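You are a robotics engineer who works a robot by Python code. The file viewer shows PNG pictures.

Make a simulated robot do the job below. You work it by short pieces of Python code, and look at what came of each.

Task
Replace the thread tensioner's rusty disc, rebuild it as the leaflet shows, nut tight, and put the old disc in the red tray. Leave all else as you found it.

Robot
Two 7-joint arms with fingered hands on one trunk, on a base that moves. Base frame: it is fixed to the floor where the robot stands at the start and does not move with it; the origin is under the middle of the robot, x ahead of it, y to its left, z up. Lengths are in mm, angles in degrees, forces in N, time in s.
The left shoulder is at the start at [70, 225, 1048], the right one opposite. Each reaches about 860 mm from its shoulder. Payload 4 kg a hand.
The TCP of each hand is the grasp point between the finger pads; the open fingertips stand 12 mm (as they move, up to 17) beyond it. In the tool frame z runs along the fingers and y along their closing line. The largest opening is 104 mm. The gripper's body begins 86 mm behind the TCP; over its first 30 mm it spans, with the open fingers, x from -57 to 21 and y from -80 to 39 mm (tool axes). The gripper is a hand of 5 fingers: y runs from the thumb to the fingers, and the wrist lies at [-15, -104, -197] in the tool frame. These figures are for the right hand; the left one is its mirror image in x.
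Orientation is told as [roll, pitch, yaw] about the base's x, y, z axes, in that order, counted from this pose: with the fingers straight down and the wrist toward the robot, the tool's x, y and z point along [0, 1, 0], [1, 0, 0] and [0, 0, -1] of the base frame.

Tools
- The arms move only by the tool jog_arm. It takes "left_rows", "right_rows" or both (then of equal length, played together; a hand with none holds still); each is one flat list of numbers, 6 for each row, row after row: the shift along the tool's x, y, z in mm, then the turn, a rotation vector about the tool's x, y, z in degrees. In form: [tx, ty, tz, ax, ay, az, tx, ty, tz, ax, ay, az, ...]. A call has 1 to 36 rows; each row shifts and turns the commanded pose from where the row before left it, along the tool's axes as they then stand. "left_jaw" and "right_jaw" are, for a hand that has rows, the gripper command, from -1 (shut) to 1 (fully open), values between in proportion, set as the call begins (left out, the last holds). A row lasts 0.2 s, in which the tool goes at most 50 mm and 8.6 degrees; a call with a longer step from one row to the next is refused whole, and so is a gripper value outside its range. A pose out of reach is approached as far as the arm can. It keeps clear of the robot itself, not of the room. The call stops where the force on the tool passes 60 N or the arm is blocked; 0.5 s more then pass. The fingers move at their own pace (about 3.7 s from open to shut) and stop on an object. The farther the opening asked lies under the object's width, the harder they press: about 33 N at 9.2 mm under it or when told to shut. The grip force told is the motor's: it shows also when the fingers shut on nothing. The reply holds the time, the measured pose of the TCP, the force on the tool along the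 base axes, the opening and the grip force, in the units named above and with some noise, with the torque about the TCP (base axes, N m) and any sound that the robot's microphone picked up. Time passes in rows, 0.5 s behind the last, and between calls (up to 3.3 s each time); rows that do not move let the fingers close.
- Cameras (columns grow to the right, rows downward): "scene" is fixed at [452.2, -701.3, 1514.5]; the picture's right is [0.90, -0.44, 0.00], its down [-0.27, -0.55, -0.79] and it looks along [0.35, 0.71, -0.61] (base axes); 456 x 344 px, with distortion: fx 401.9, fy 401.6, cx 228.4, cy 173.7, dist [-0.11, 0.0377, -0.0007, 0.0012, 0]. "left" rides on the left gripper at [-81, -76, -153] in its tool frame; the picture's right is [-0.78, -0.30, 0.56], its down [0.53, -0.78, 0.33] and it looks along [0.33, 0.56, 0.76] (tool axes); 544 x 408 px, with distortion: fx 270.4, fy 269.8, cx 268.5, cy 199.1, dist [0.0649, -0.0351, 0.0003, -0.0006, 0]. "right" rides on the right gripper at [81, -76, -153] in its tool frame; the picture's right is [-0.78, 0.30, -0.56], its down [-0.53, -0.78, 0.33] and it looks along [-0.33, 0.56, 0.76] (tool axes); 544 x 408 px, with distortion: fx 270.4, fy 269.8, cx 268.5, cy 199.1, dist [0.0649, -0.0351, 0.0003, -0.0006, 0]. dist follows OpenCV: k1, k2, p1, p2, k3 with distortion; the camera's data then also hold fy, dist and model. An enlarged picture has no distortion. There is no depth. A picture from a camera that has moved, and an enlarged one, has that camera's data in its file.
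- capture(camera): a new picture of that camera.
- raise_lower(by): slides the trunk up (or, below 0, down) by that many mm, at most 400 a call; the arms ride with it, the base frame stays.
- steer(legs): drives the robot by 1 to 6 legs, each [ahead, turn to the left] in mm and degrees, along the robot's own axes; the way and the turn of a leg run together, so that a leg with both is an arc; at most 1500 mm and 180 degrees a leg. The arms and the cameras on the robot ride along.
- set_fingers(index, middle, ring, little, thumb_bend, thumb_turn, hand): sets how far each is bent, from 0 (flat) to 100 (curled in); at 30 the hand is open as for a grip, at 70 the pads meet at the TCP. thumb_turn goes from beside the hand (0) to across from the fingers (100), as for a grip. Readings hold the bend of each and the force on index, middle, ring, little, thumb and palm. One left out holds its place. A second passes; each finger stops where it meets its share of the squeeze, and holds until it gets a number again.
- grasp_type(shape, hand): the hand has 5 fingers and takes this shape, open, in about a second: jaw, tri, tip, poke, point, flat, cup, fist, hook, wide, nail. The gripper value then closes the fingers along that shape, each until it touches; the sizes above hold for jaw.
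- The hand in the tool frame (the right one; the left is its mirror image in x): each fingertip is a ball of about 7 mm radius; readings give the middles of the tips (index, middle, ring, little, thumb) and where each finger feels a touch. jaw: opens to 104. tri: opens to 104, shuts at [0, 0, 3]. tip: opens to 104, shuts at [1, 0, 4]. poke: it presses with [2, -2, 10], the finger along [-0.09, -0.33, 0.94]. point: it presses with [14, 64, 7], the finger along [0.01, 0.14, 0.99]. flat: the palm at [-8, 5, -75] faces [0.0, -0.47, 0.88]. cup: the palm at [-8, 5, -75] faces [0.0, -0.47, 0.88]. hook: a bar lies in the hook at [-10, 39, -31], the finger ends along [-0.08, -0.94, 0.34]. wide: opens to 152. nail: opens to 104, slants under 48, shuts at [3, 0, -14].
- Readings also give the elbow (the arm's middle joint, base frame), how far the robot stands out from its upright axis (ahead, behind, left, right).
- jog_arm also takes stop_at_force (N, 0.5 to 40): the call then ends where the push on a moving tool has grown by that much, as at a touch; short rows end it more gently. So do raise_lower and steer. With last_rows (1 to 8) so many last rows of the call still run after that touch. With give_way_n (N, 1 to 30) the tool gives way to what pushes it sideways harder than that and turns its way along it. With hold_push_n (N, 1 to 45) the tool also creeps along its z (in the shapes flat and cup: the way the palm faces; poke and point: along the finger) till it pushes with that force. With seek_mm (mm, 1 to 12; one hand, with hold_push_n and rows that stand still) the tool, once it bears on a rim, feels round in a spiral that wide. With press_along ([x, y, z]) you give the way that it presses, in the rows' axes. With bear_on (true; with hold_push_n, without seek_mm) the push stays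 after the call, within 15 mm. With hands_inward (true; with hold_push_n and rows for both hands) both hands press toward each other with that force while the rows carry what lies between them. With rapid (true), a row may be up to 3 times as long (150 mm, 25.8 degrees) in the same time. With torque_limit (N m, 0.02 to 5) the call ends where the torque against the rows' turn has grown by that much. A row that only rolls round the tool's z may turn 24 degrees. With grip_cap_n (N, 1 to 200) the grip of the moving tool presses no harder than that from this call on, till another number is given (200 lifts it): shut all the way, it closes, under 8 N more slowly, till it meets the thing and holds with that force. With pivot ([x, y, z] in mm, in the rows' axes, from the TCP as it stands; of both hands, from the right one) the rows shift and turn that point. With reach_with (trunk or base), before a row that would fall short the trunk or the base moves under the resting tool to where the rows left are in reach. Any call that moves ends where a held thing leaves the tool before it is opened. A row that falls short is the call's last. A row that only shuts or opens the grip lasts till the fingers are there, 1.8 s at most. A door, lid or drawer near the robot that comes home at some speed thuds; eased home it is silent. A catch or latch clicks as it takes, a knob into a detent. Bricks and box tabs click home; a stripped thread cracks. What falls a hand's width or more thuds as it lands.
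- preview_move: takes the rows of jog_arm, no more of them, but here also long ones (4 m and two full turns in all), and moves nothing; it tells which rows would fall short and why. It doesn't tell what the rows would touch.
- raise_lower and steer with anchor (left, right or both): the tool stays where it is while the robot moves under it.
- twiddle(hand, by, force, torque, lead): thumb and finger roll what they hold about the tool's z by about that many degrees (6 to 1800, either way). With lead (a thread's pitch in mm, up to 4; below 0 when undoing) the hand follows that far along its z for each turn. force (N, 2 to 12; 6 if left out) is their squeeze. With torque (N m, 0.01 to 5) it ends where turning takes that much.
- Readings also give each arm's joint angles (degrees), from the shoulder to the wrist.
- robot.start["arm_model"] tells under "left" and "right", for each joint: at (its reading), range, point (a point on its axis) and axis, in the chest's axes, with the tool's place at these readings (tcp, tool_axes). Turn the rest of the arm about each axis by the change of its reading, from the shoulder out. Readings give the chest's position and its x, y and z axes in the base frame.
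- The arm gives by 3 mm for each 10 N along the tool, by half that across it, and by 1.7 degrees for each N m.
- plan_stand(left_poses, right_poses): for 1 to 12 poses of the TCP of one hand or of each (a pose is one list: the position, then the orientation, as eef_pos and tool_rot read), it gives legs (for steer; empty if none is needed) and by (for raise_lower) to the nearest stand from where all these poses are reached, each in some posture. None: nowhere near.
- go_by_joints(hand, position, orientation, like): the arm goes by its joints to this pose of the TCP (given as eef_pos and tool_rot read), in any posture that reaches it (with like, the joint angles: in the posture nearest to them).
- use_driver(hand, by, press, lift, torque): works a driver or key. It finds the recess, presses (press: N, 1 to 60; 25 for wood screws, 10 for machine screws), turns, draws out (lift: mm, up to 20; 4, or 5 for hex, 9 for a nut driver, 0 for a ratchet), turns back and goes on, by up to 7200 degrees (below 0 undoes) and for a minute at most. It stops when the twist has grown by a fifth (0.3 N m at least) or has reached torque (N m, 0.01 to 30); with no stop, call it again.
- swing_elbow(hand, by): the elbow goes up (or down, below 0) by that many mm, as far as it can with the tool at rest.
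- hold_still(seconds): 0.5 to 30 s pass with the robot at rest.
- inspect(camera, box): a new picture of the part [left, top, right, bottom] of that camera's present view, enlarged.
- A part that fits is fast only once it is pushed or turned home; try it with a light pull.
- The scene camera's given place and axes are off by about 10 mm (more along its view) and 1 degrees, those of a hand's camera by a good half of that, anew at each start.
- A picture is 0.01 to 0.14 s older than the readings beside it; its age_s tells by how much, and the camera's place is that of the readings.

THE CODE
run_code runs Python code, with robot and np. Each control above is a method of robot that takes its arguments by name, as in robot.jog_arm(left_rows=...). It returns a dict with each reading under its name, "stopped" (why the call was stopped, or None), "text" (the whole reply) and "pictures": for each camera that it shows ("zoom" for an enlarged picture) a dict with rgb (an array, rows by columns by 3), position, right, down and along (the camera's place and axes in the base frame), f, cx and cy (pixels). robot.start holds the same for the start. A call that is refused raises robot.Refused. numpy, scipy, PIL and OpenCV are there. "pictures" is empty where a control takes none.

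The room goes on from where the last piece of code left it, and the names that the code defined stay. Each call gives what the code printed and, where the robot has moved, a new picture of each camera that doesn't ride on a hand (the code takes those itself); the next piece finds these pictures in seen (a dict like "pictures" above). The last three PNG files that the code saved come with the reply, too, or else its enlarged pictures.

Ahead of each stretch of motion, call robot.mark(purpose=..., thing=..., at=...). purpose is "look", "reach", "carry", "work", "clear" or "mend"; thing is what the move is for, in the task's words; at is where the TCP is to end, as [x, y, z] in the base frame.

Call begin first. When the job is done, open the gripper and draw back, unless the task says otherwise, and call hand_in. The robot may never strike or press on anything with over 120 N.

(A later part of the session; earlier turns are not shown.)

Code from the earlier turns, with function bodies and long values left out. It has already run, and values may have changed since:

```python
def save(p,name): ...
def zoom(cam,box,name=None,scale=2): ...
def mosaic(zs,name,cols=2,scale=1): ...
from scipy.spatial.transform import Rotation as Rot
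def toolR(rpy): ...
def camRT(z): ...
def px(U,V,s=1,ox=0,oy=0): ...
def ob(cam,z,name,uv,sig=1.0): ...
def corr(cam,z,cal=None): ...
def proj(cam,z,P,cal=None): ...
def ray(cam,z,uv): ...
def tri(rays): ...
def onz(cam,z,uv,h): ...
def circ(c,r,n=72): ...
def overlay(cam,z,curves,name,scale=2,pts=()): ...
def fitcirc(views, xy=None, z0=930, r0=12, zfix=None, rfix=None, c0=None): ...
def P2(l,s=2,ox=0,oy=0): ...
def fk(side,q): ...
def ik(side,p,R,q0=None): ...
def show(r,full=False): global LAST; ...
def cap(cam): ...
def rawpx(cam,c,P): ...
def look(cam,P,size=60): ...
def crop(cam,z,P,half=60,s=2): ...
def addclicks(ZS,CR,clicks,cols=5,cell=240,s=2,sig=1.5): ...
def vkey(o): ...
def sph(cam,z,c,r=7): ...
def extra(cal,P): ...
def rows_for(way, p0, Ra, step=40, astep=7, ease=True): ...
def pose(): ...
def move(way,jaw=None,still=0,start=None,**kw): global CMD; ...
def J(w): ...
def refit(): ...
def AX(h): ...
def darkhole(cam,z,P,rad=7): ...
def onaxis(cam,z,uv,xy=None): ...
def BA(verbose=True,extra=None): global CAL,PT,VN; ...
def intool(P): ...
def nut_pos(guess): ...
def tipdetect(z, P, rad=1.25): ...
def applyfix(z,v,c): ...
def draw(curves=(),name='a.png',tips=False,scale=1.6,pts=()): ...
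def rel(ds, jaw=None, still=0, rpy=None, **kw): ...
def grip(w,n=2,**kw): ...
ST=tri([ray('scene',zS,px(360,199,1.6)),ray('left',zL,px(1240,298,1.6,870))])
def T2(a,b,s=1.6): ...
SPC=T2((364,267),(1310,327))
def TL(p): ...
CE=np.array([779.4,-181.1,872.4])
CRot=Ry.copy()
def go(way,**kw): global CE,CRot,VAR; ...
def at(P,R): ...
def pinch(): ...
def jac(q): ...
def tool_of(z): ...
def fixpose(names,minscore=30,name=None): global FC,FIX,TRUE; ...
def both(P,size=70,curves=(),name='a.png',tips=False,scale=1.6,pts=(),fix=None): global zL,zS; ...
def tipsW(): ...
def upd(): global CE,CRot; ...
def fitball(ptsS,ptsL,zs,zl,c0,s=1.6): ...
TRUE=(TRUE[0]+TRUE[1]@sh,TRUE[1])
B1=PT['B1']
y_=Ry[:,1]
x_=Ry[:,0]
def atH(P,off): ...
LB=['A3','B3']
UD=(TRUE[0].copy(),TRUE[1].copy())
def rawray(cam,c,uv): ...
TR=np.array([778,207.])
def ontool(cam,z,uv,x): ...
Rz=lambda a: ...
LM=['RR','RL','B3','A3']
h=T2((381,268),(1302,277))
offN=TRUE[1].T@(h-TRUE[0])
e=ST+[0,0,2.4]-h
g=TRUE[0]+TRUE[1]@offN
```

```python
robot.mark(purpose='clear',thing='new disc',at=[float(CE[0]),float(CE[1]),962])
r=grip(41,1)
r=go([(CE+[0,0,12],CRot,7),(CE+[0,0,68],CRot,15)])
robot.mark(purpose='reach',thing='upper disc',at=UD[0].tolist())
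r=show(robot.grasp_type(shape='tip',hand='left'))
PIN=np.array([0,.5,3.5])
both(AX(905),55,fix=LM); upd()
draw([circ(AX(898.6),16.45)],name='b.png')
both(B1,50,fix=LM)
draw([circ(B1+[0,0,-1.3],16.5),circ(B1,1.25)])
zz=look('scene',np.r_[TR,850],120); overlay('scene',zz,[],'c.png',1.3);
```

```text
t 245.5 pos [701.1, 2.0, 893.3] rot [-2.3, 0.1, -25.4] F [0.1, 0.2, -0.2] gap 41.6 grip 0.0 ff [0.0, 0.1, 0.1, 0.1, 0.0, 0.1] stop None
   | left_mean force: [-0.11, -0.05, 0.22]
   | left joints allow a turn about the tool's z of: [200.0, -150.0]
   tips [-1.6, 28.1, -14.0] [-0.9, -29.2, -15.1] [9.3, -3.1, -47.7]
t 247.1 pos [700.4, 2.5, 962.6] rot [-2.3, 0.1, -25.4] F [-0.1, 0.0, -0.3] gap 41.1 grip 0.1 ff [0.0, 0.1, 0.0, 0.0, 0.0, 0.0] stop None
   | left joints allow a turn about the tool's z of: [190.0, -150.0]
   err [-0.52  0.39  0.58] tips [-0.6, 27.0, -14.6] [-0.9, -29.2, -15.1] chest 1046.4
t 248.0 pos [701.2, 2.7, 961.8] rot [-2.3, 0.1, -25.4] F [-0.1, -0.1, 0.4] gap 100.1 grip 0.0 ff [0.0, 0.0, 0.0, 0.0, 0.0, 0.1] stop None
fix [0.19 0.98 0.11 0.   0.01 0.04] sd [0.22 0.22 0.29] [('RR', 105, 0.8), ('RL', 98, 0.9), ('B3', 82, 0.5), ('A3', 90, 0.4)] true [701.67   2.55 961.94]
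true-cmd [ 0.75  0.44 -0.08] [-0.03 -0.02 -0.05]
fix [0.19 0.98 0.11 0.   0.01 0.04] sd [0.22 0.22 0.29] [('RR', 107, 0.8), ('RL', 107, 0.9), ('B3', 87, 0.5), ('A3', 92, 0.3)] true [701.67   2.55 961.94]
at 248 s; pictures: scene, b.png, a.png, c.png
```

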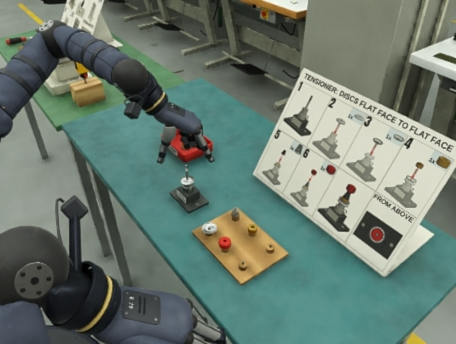

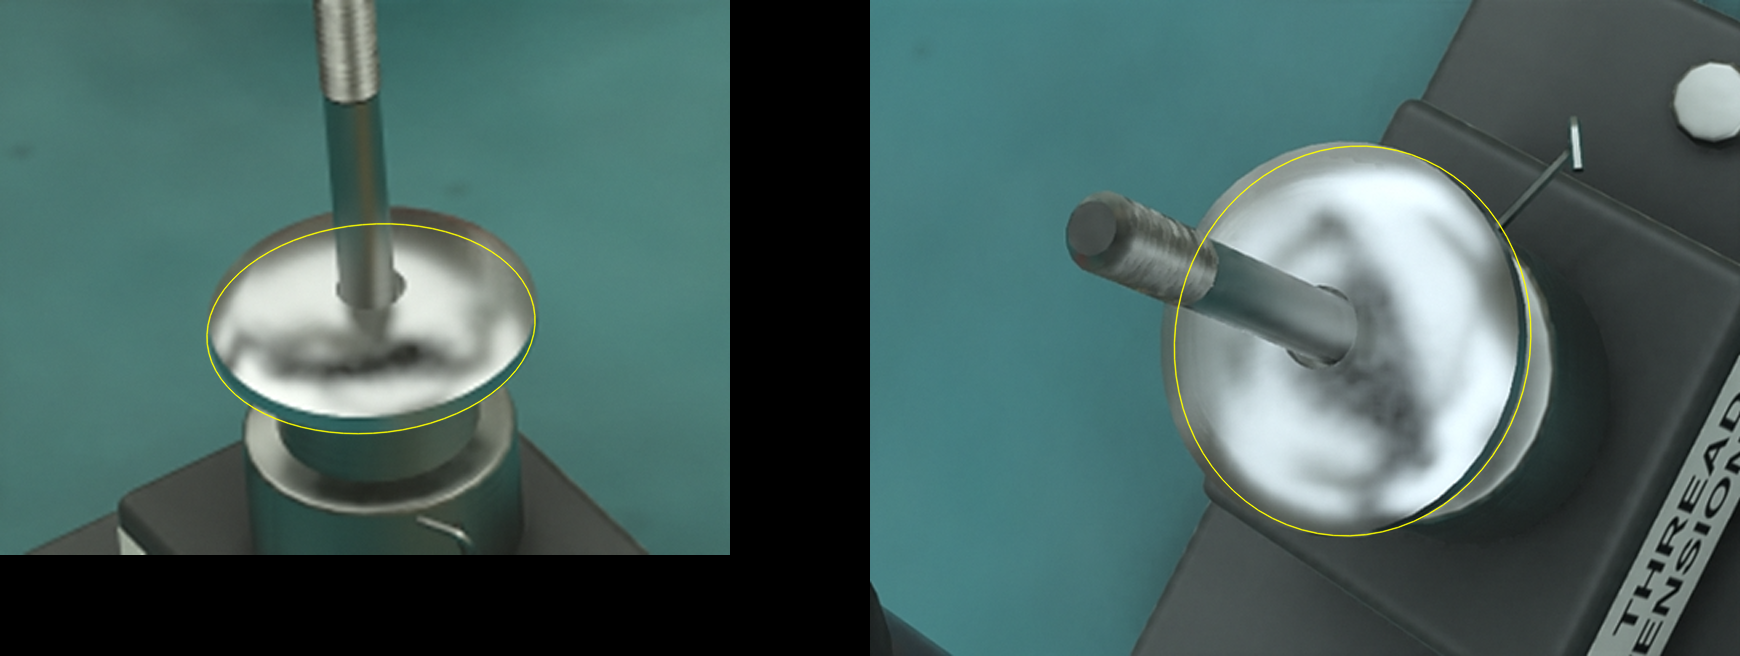

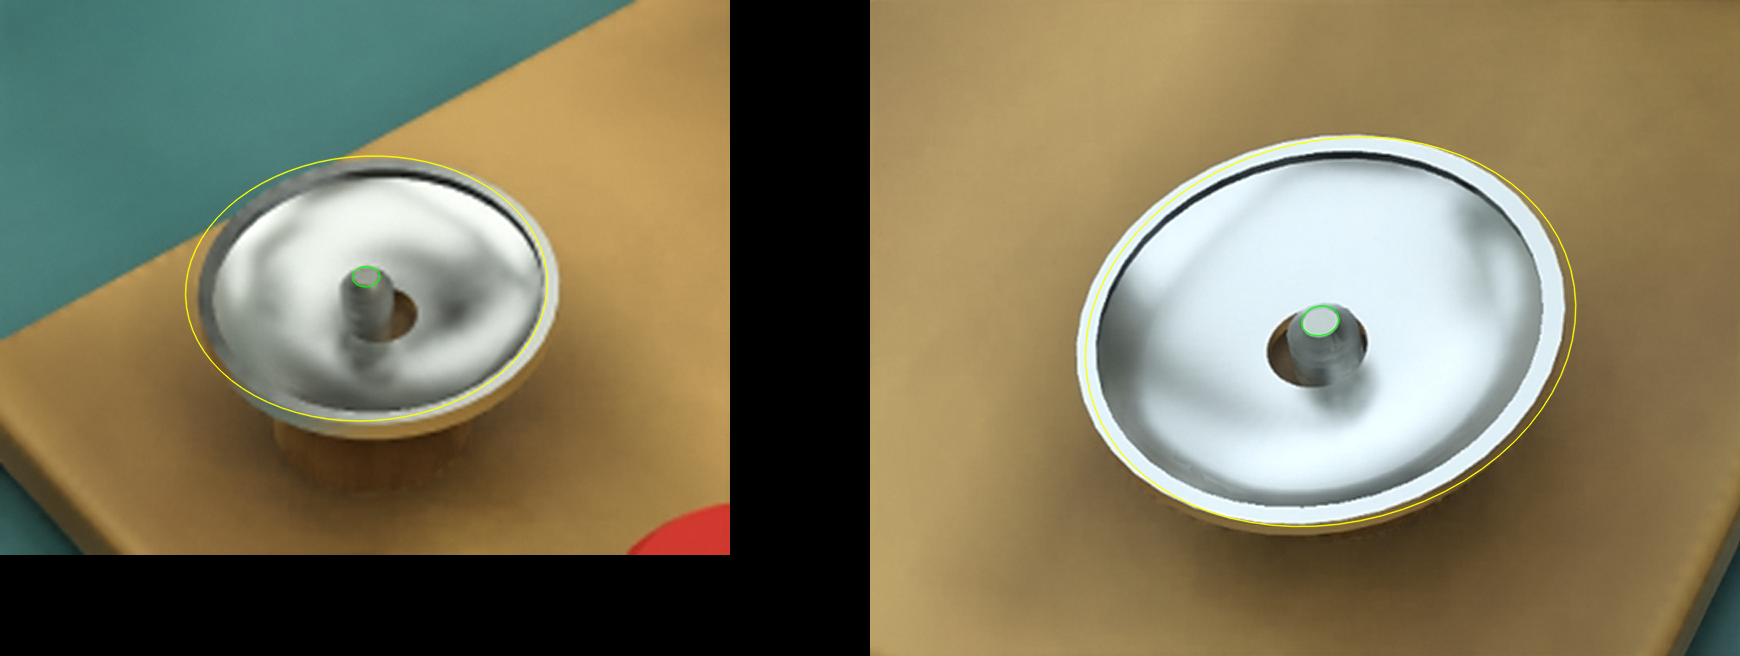

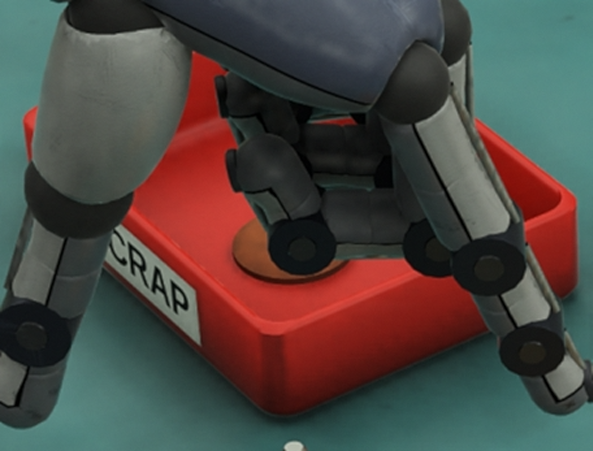

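```python
def shifted(P,a,b,s=1.6):
    rs=[ray('scene',zS,proj('scene',zS,P)+np.array(a)/s),ray('left',zL,proj('left',zL,P)+np.array(b)/s)]; h=tri(rs); print('shift',h-P,'pt',h); return h
U=shifted(B1+[0,0,-1.3],(12.5,3),(-10.5,-2.5))
RD=UD[1]; tg=at(U+[0,0,.5],RD)
Rm=CRot@Rot.from_rotvec(.5*Rot.from_matrix(CRot.T@RD).as_rotvec()).as_matrix()
r=go([([699,-70,955],Rm,19),(tg+[0,8,36],RD,19),(tg+[0,0,14],RD,12),(tg,RD,5)],jaw=J(41),still=1)
both(U,55,fix=LB); upd(); print(pinch()-U)
draw([circ(U,16.5),circ(B1,1.25)],pts=[pinch()])
```

```text
shift [ 1.1  -0.18 -0.78] pt [ 695.48 -132.58  864.49]
t 251.0 pos [694.6, -132.8, 867.2] rot [-9.9, -1.1, -19.8] F [-0.7, 0.1, -0.2] gap 41.2 grip 0.0 ff [0.0, 0.0, 0.0, 0.0, 0.0, 0.0] stop None
   | left joints allow a turn about the tool's z of: [40.0, -130.0]
   err [-0.55 -0.98 -1.22] tips [0.5, 28.2, 4.0] [0.1, -29.8, 3.1] chest 1045.9
fix [ 0.56  2.27 -0.57  0.01  0.   -0.  ] sd [0.32 0.23 0.39] [('A3', 63, 0.2), ('B3', 107, 0.4)] true [ 695.25 -132.92  868.6 ]
true-cmd [ 0.1  -1.1   0.18] [-0.09  0.05  0.36]
[ 0.1  -1.1   0.68]
at 251 s; pictures: scene, a.png
```

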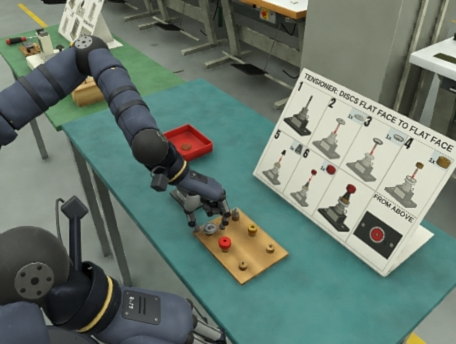

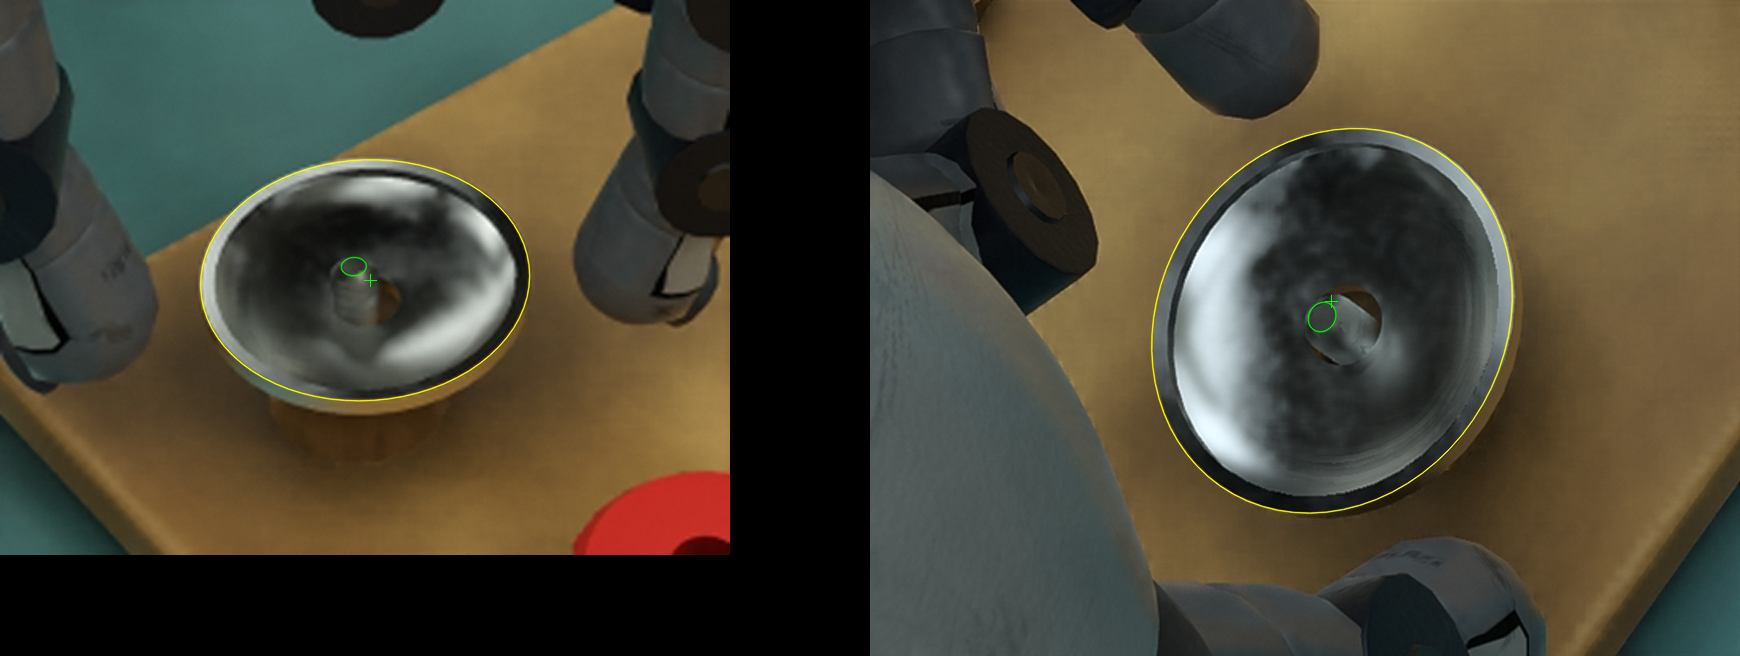

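```python
r=go([(CE-1.1*y_+.6*x_+[0,0,-.1],CRot,3)],jaw=J(38))
fixpose(LB); upd(); e=pinch()-U; print(e@x_,e@y_,e[2])
assert abs(e@x_)<.9 and -1.8<e@y_<.3 and -.2<e[2]<1.3
r=grip(0,1,grip_cap_n=4)
both(U,55,fix=LB); upd(); print(pinch()-U)
draw([circ(U,16.5),circ(B1,1.25)],pts=[pinch()])
```

```text
t 251.7 pos [694.3, -131.3, 868.3] rot [-9.9, -1.1, -19.8] F [-0.9, -0.4, 0.1] gap 38.6 grip 0.0 ff [0.0, 0.0, 0.0, 0.0, 0.0, 0.1] stop None
   | left joints allow a turn about the tool's z of: [40.0, -130.0]
   err [-0.13  0.68 -0.21] tips [-0.1, 26.2, 3.8] [-0.1, -25.7, 3.5] chest 1045.9
fix [-0.39 -0.08 -0.92  0.01  0.03 -0.01] sd [0.34 0.25 0.42] [('A3', 68, 0.8), ('B3', 106, 0.5)] true [ 694.85 -131.19  868.79]
true-cmd [0.42 0.79 0.28] [ 0.03 -0.04 -0.07]
0.4817741428166488 -0.5049245947421185 0.8649624633377471
t 252.8 pos [694.3, -131.3, 868.4] rot [-9.9, -1.1, -19.8] F [-0.2, 0.1, 0.1] gap 29.5 grip 4.1 ff [3.4, 0.1, 0.0, 0.0, 3.4, 0.0] stop None
   | left_mean force: [0.03, -0.06, 0.07]
   | left_touch: [[-0.2, 15.5, 3.5], -, -, -, [0.3, -16.0, 2.3]]
   | left joints allow a turn about the tool's z of: [40.0, -130.0]
   tips [-0.4, 22.2, 4.3] [0.0, -21.4, 3.0] [8.5, -2.2, -50.3]
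fix [-0.29 -0.13 -1.07  0.01  0.04 -0.01] sd [0.34 0.25 0.42] [('A3', 62, 0.9), ('B3', 109, 0.6)] true [ 694.95 -131.34  868.84]
true-cmd [ 0.1  -0.14  0.05] [0. 0. 0.]
[-0.2   0.48  0.91]
at 253 s; pictures: scene, a.png
```

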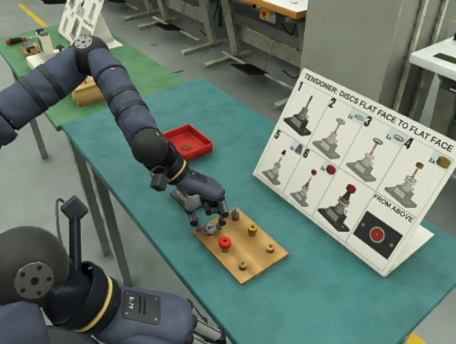

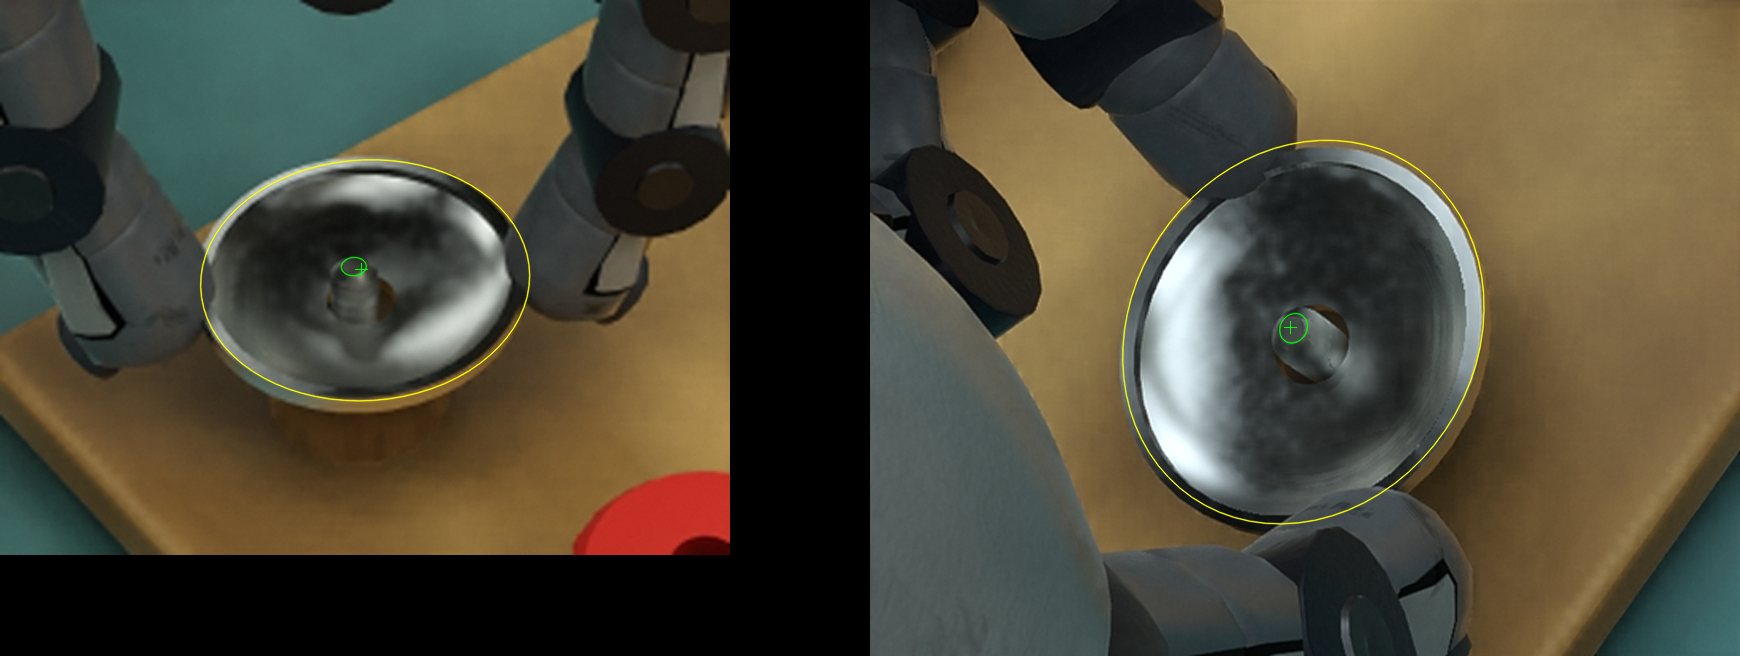

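```python
h=T2((361,301),(1311,344)); offD=TRUE[1].T@(h-TRUE[0])
robot.mark(purpose='carry',thing='upper disc',at=atH(AX(904.8),offD).tolist())
r=go([(CE-.7*y_+[0,0,3],CRot,3.2),(CE-.8*y_+[0,0,11],CRot,4)],stop_at_force=3)
assert r['stopped'] is None and r['left_finger_gap']>27.5 and r['left_finger forces'][0]>2.5
tg=atH(ST+[0,0,7.5],offD)
r=go([(CE+[0,3,18],CRot,10),([696,-80,945],CRot,22),(tg+[0,-24,11],CRot,20),(tg+[0,0,9],CRot,12),(tg,CRot,4.6)],still=1)
LM=['RR','B1','B3','A3']
both(AX(950),55,fix=LM); upd(); g=TRUE[0]+TRUE[1]@offD; print(g-ST)
draw([circ(g,3.4),circ(g+[0,0,3.4],16.5),circ(ST,1.8)])
```

```text
pt [ 695.25 -131.99  860.76] tool [0.9  0.34 8.06] miss 0.09
t 253.9 pos [693.9, -133.2, 879.3] rot [-9.9, -1.1, -19.8] F [0.5, 0.0, -0.1] gap 29.5 grip 3.8 ff [3.4, 0.0, 0.0, 0.1, 3.4, 0.1] stop None
   | left_touch: [[-0.1, 16.4, 4.0], -, -, -, [0.1, -16.1, 3.6]]
   | left joints allow a turn about the tool's z of: [200.0, -130.0]
   err [-0.3  -2.14 -0.54] tips [-0.4, 22.2, 4.3] [0.0, -21.4, 3.0] chest 1045.9
t 257.3 pos [699.7, -1.3, 958.6] rot [-9.9, -1.1, -19.8] F [0.5, -0.1, 0.0] gap 29.5 grip 4.1 ff [3.6, 0.1, 0.0, 0.0, 3.7, 0.1] stop None
   | left_touch: [[0.7, 17.4, 4.3], -, -, -, [-1.0, -16.2, 3.4]]
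   | left joints allow a turn about the tool's z of: [200.0, -150.0]
   err [-0.16 -2.85 -1.35] tips [-0.4, 22.2, 4.3] [0.0, -21.4, 3.0] chest 1045.7
fix [-0.3   0.73 -0.7  -0.02  0.01  0.12] sd [0.22 0.18 0.39] [('RR', 114, 1.4), ('B1', 116, 0.7), ('B3', 76, 0.7), ('A3', 89, 0.2)] true [699.53  -0.31 959.94]
true-cmd [-0.33 -1.85 -0.01] [ 0.13 -0.01  0.02]
[-0.33 -1.84  7.49]
at 257 s; pictures: scene, a.png
```

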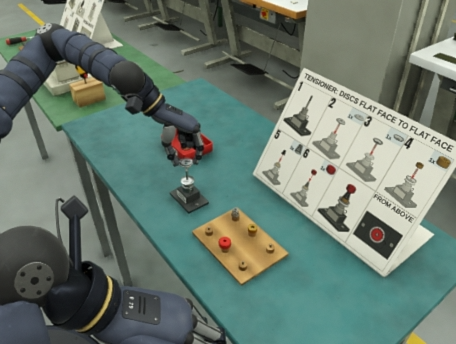

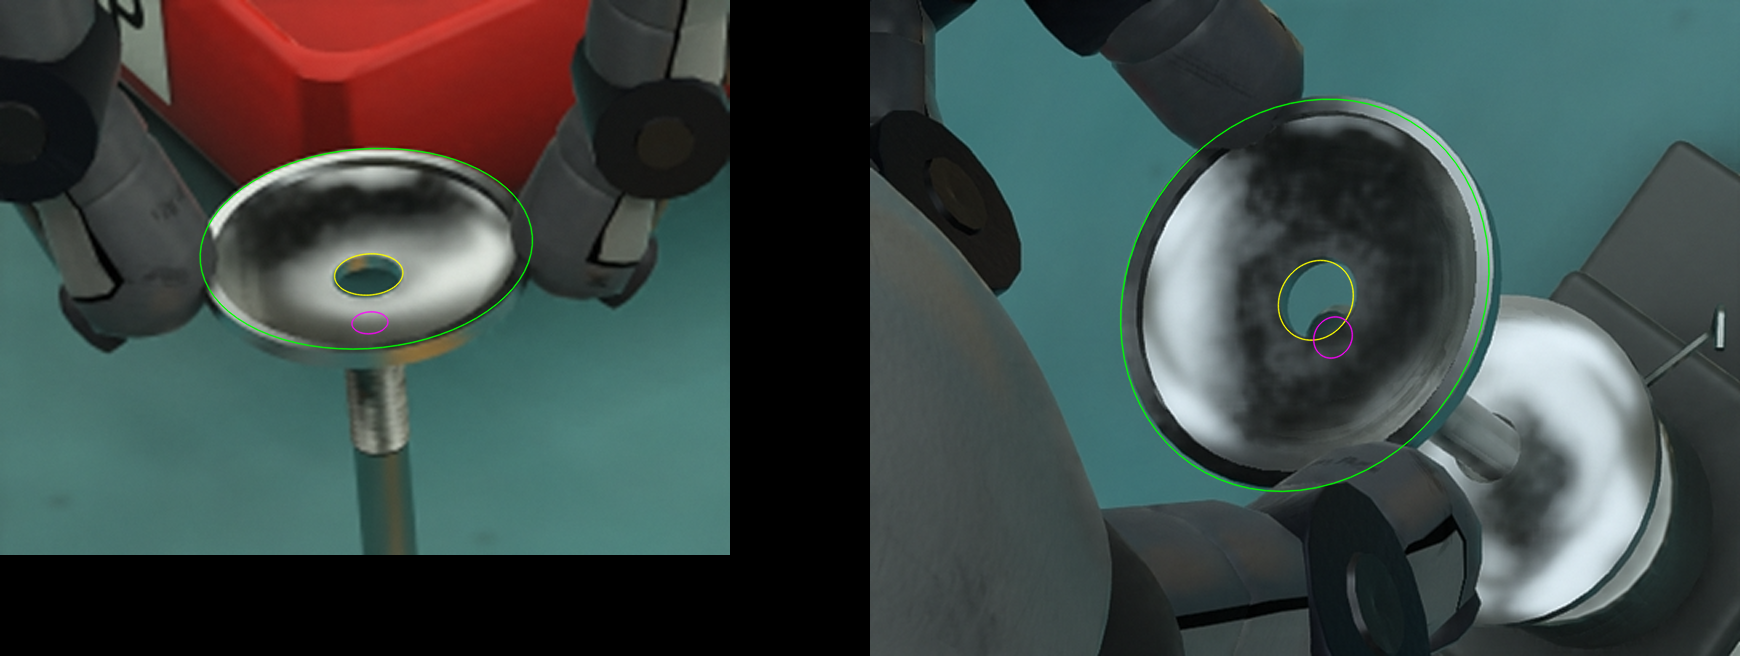

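```python
h=T2((369,275),(1322,305)); e=ST+[0,0,2.8]-h; print(e)
e[1]*=.75
r=go([(CE+[e[0],e[1],-2],CRot,3),(CE+e,CRot,2)])
both(AX(946),50,fix=LM); upd(); g=TRUE[0]+TRUE[1]@offD; print(g-ST)
draw([circ(g,3.4),circ(ST,1.8)])
```

```text
pt [699.58  -1.   951.55] tool [0.82 0.12 8.38] miss 0.71
[ 0.58  1.89 -4.39]
t 258.2 pos [699.7, 2.2, 955.2] rot [-9.9, -1.1, -19.8] F [-0.1, -0.1, 0.1] gap 29.5 grip 4.0 ff [3.7, 0.0, 0.1, 0.0, 3.6, 0.0] stop None
   | left_touch: [[0.3, 16.4, 4.4], -, -, -, [0.2, -15.7, 3.5]]
   | left joints allow a turn about the tool's z of: [200.0, -150.0]
   err [-0.41  1.09 -0.35] tips [-0.4, 22.2, 4.3] [0.0, -21.4, 3.0] chest 1045.7
fix [ 0.02  0.83 -0.59  0.04  0.01 -0.06] sd [0.21 0.18 0.38] [('RR', 119, 0.3), ('B1', 111, 0.3), ('B3', 75, 0.3), ('A3', 85, 0.2)] true [699.96   2.01 955.46]
true-cmd [-0.15  0.9  -0.1 ] [-0.16 -0.    0.02]
[0.1  0.46 3.01]
at 258 s; pictures: scene, a.png
```

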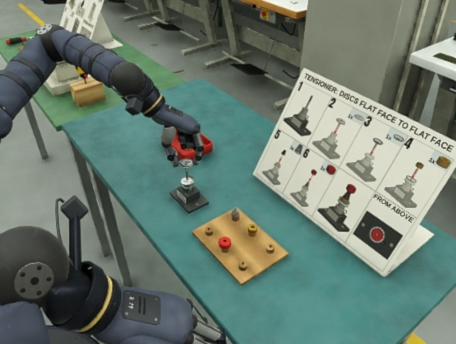

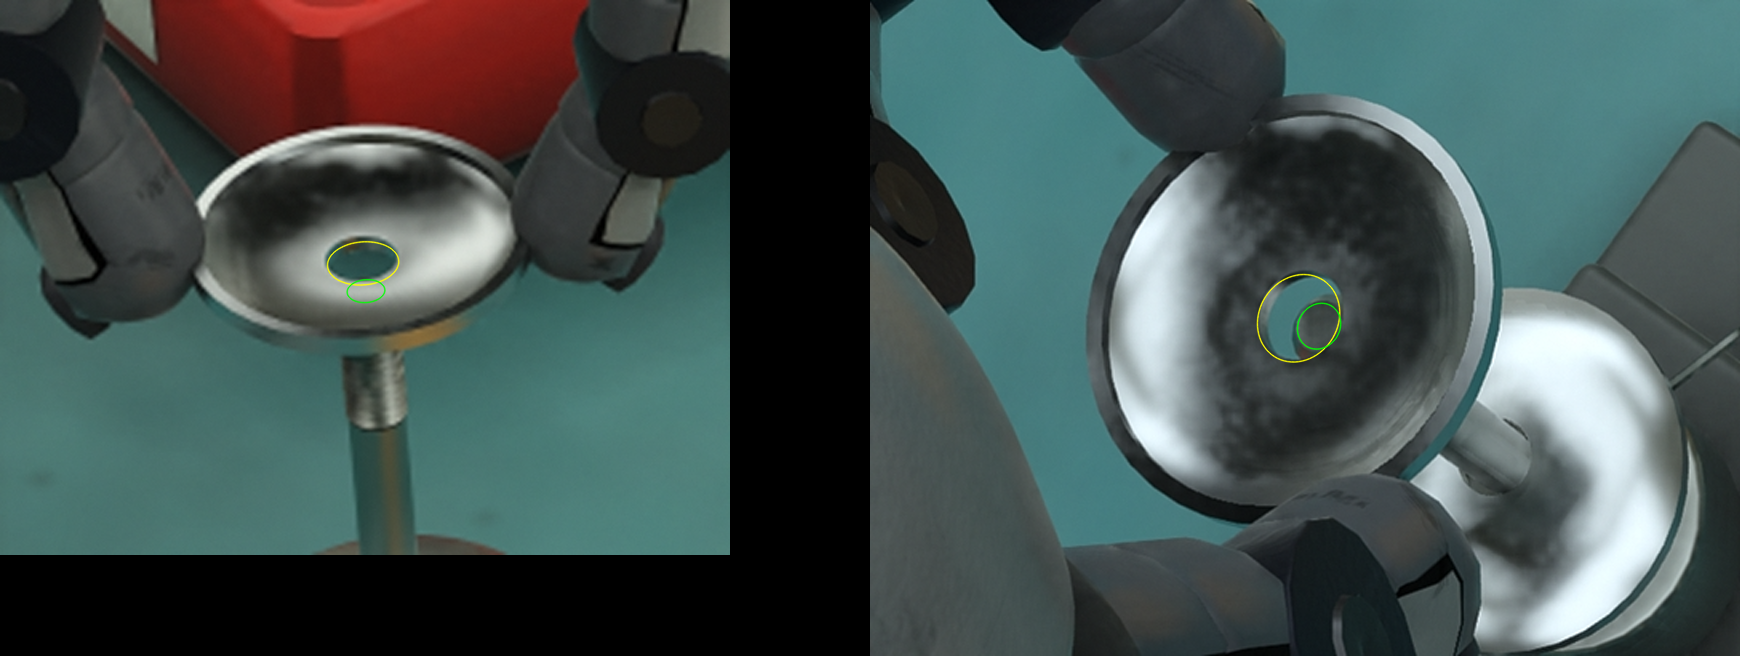

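```python
h=T2((362,259),(1299,320)); e=ST-h; print(e); offD=TRUE[1].T@(h-TRUE[0])
r=go([(CE+[e[0]*.7,e[1]*.7,-1.2],CRot,1.5),(CE+[e[0]*.7,e[1]*.7,-11],CRot,1.7)],stop_at_force=2)
both(AX(938),50,fix=LM); upd(); g=TRUE[0]+TRUE[1]@offD; print(g-ST)
draw([circ(ST,1.8)],name='b.png')
if r['stopped'] is None and r['left_finger forces'][0]>2.5 and np.linalg.norm((g-ST)[:2])<.8:
    e=AX(904.9)-g; o=np.array([e[0]*.6,e[1]*.6-.2,0])
    r=go([(CE+o+[0,0,e[2]+5],CRot,4),(CE+o+[0,0,e[2]],CRot,2)],stop_at_force=2.2)
    both(AX(912),55,fix=LM); upd(); g=TRUE[0]+TRUE[1]@offD; print(g-AX(904.8))
    draw([circ(AX(908.2),16.5)])
```

```text
pt [700.08   1.4  947.7 ] tool [0.83 0.16 7.74] miss 0.4
[ 0.07 -0.51 -3.34]
t 259.9 pos [700.8, 2.8, 942.8] rot [-9.9, -1.1, -19.8] F [0.1, -0.1, -0.4] gap 29.5 grip 4.3 ff [3.6, 0.0, 0.0, 0.1, 3.6, 0.0] stop None
   | left_touch: [[0.5, 16.6, 4.0], -, -, -, [0.0, -15.8, 3.1]]
   | left joints allow a turn about the tool's z of: [200.0, -150.0]
   err [ 0.79  1.15 -1.66] tips [-0.4, 22.2, 4.3] [0.0, -21.4, 3.0] chest 1045.7
fix [-0.42  0.41 -0.16 -0.   -0.   -0.03] sd [0.2  0.17 0.35] [('RR', 105, 0.4), ('B1', 119, 0.3), ('B3', 80, 0.3), ('A3', 83, 0.4)] true [700.11   2.04 944.31]
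true-cmd [ 0.1   0.39 -0.15] [0.05 0.06 0.02]
[ 0.07  0.55 -7.81]
t 262.2 pos [700.2, 0.5, 911.5] rot [-9.9, -1.1, -19.8] F [0.8, 0.0, 0.3] gap 29.5 grip 3.7 ff [3.7, 0.0, 0.0, 0.1, 3.7, 0.0] stop None
   | left_touch: [[0.2, 16.6, 4.1], -, -, -, [0.2, -16.4, 3.2]]
   | left joints allow a turn about the tool's z of: [210.0, -150.0]
   err [ 0.13 -1.01 -1.16] tips [-0.4, 22.2, 4.3] [0.0, -21.4, 3.0] chest 1045.7
fix [ 0.76  0.73 -0.04  0.01 -0.02 -0.01] sd [0.2  0.17 0.33] [('RR', 112, 0.5), ('B1', 105, 0.2), ('B3', 75, 0.4), ('A3', 70, 0.4)] true [699.75   1.06 912.28]
true-cmd [-0.32 -0.45 -0.37] [ 0.01  0.   -0.03]
[-0.3  -0.43 -0.27]
at 262 s; pictures: scene, b.png, a.png
```

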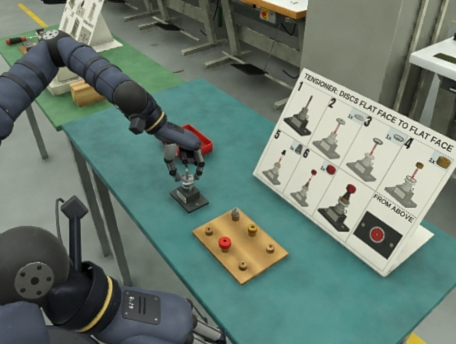

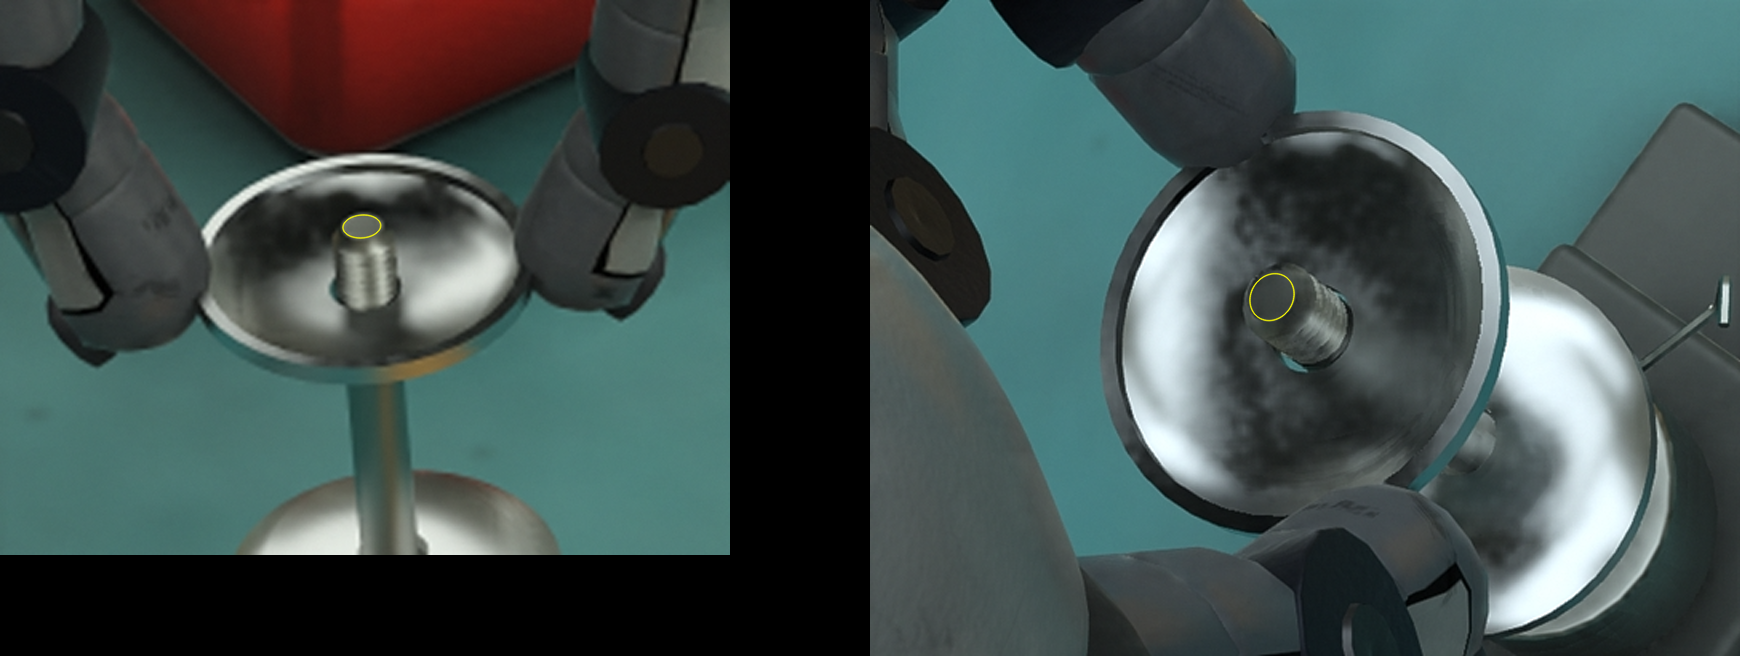

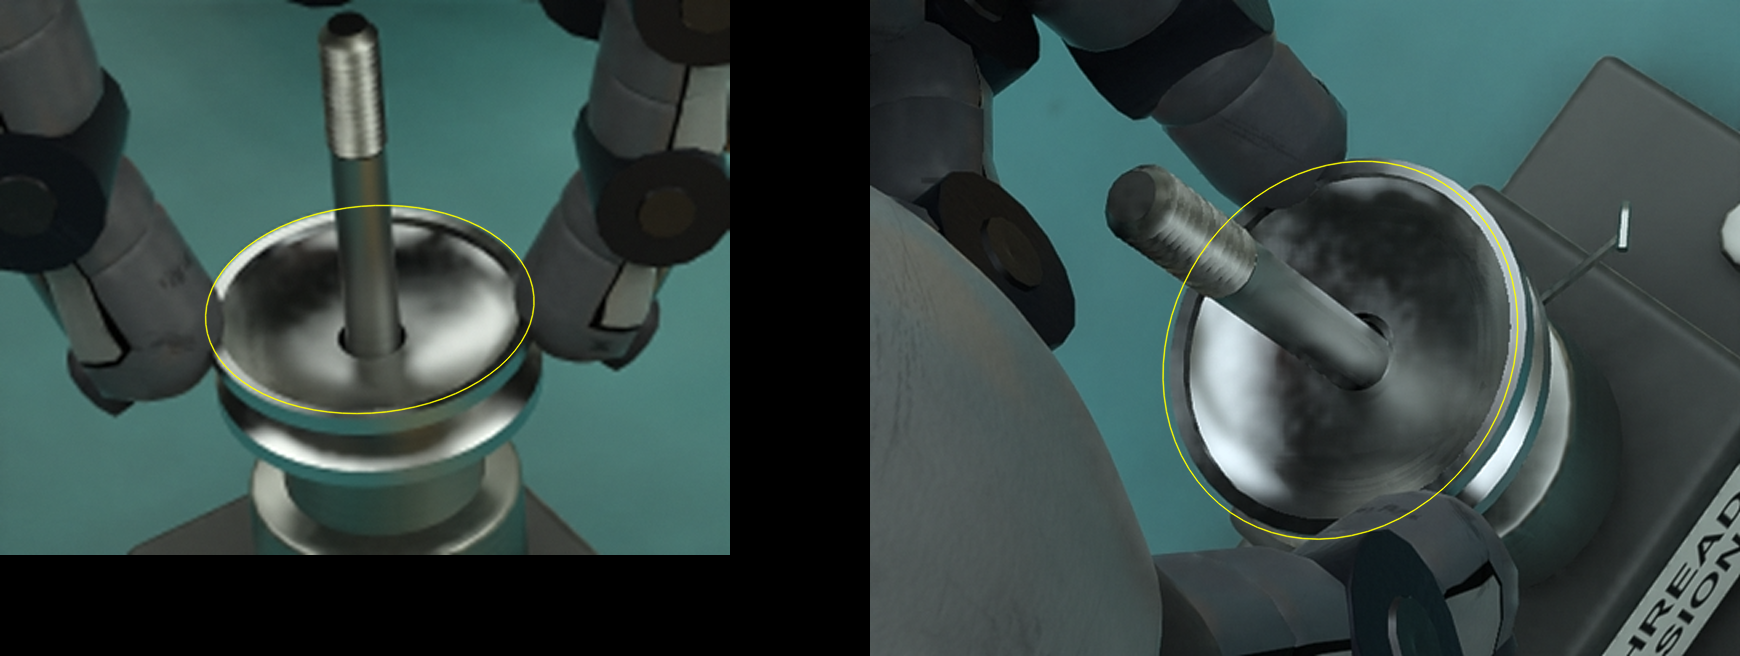

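```python
robot.mark(purpose='clear',thing='upper disc',at=[float(CE[0]),float(CE[1]),960])
r=grip(39,1)
RS=toolR([0,-1.1,-20]); Rm=CRot@Rot.from_rotvec(.5*Rot.from_matrix(CRot.T@RS).as_rotvec()).as_matrix()
tg=at(SPC+[0,0,.3],RS)
robot.mark(purpose='reach',thing='spacer',at=tg.tolist())
r=go([(CE+[0,0,14],CRot,8),(CE+[0,0,46],CRot,16),([712,-28,964],CRot,30),([750,-115,945],Rm,32),(tg+[-3,7,34],RS,26),(tg+[0,0,13],RS,12),(tg,RS,5)],still=1)
both(SPC,55,fix=LB); upd(); e=pinch()-SPC; print(e@x_,e@y_,e[2])
draw([circ(SPC,10.2),circ(SPC,4.3)],pts=[pinch()])
```

```text
t 263.5 pos [700.1, 0.5, 911.7] rot [-9.9, -1.1, -19.8] F [0.0, -0.7, -0.2] gap 37.6 grip 0.1 ff [0.0, 0.0, 0.0, 0.0, 0.1, 0.0] stop None
   | left_mean force: [0.18, 0.11, -0.03]
   | left joints allow a turn about the tool's z of: [210.0, -150.0]
   tips [0.4, 25.6, 4.1] [-0.3, -26.9, 3.1] [7.9, -3.6, -47.7]
t 267.5 pos [777.8, -177.3, 873.7] rot [0.0, -0.8, -20.1] F [-0.3, 0.2, -0.2] gap 37.5 grip 0.2 ff [0.0, 0.1, 0.0, 0.0, 0.0, 0.1] stop None
   | left joints allow a turn about the tool's z of: [100.0, -90.0]
   err [-0.47  0.38 -0.71] tips [0.4, 25.6, 4.1] [-0.3, -26.9, 3.1] chest 1046.1
fix [ 0.3   1.53  0.27 -0.    0.    0.02] sd [0.17 0.1  0.33] [('A3', 100, 0.4), ('B3', 122, 0.3)] true [ 778.18 -177.41  874.05]
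true-cmd [-0.1   0.27 -0.36] [ 0.02  0.31 -0.12]
0.21086187544794935 -0.20113674228786407 -0.05981111992764454
at 268 s; pictures: scene, a.png
```

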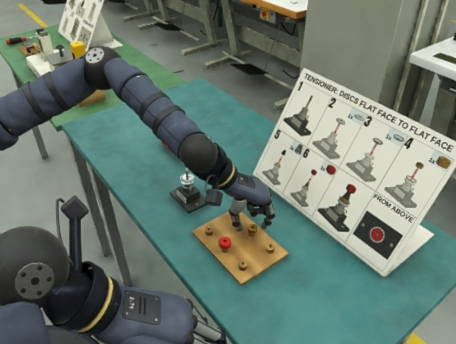

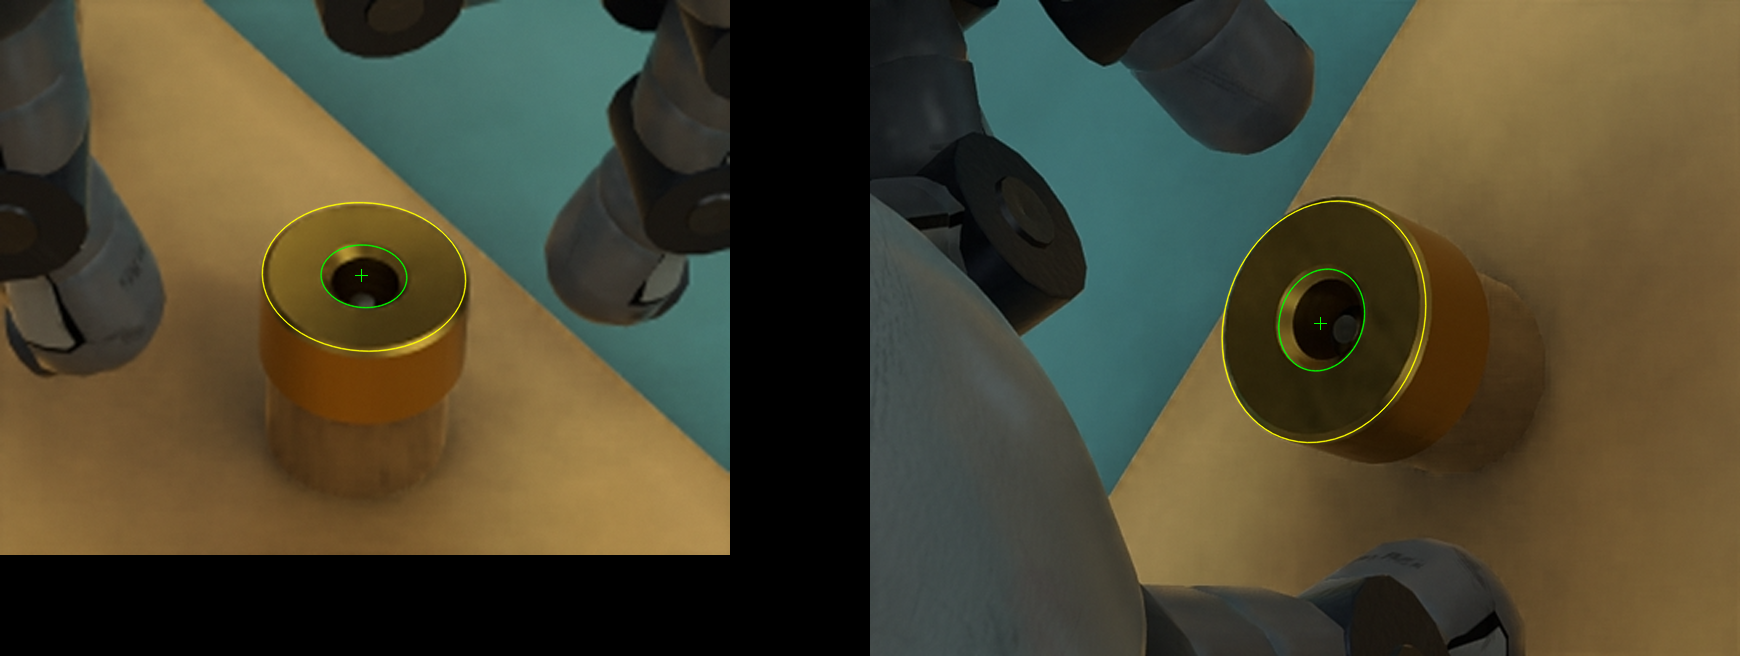

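```python
r=grip(0,1,grip_cap_n=6)
assert 13<r['left_finger_gap']<19 and r['left_finger forces'][0]>4
offP=TRUE[1].T@(SPC-TRUE[0])
robot.mark(purpose='carry',thing='spacer',at=atH(AX(915.5),offP).tolist())
r=go([(CE-.4*y_+[0,0,3],CRot,3.2),(CE-.5*y_+[0,0,11],CRot,4)],stop_at_force=4)
assert r['stopped'] is None and r['left_finger_gap']>13 and r['left_finger forces'][0]>4
tg=atH(ST+[0,.8,16],offP)
r=go([(CE+[-2,4,24],CRot,13),([745,-105,950],CRot,26),(tg+[10,-24,11],CRot,24),(tg+[0,0,9],CRot,13),(tg,CRot,4.6)],still=1)
LM=['RR','RL','B1','A2','B3','A3']
both(AX(952),55,fix=LM); upd(); g=TRUE[0]+TRUE[1]@offP; print(g-ST)
draw([circ(g,4.3),circ(g-[0,0,.6],10.4),circ(g-[0,0,10],10.4),circ(ST,1.8)])
```

```text
t 269.2 pos [779.4, -179.1, 874.7] rot [0.1, -0.8, -20.0] F [1.9, -0.2, 0.2] gap 14.8 grip 6.1 ff [7.1, 0.0, 0.1, 0.0, 4.7, 0.0] stop None
   | left_mean force: [0.85, -0.19, 0.15]
   | left_touch: [[-0.7, 8.9, 4.4], -, -, -, [-1.2, -10.3, 5.4]]
   | left joints allow a turn about the tool's z of: [100.0, -90.0]
   tips [-0.8, 13.4, 5.0] [-0.3, -17.0, 3.0] [7.9, -2.8, -53.3]
t 270.6 pos [777.3, -177.6, 885.0] rot [0.0, -0.8, -20.1] F [0.2, 0.6, -0.3] gap 5.9 grip 0.1 ff [0.0, 0.0, 0.0, 0.1, 0.1, 0.0] stop stopped in row 4 (left hand): the held thing left the tool; the commanded pose is now the measured one
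   | left joints allow a turn about the tool's z of: [100.0, -90.0]
   | stopped in row 4 (left hand): the held thing left the tool; the commanded pose is now the measured one
   err [-0.41 -0.36 -0.05] tips [-2.8, 4.4, 2.3] [0.0, -10.0, 2.5] chest 1046.1
Traceback (most recent call last):
  File "code75", line 7, in <module>
    assert r['stopped'] is None and r['left_finger_gap']>13 and r['left_finger forces'][0]>4
           ^^^^^^^^^^^^^^^^^^^^^^^^^^^^^^^^^^^^^^^^^^^^^^^^^^^^^^^^^^^^^^^^^^^^^^^^^^^^^^^^^
AssertionError
at 271 s; pictures: scene
```

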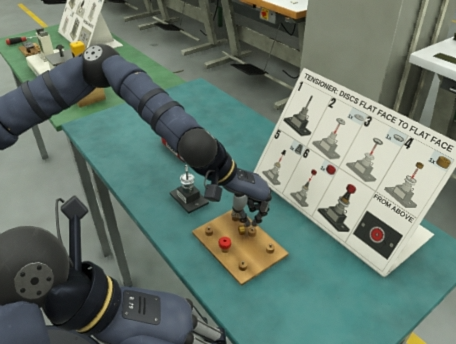

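```python
both(SPC+[0,0,-3],90,fix=LB); upd()
draw([circ(SPC,10.2)],pts=[pinch()])
zz=zoom('scene',[185,200,295,290],'b.png')
```

```text
fix [ 0.27  1.65 -0.79  0.01  0.01 -0.  ] sd [0.18 0.1  0.37] [('A3', 101, 0.5), ('B3', 129, 0.4)] true [ 777.1  -177.35  885.7 ]
true-cmd [-0.61 -0.11  0.7 ] [ 0.08 -0.14  0.13]
at 271 s; pictures: a.png, b.png
```

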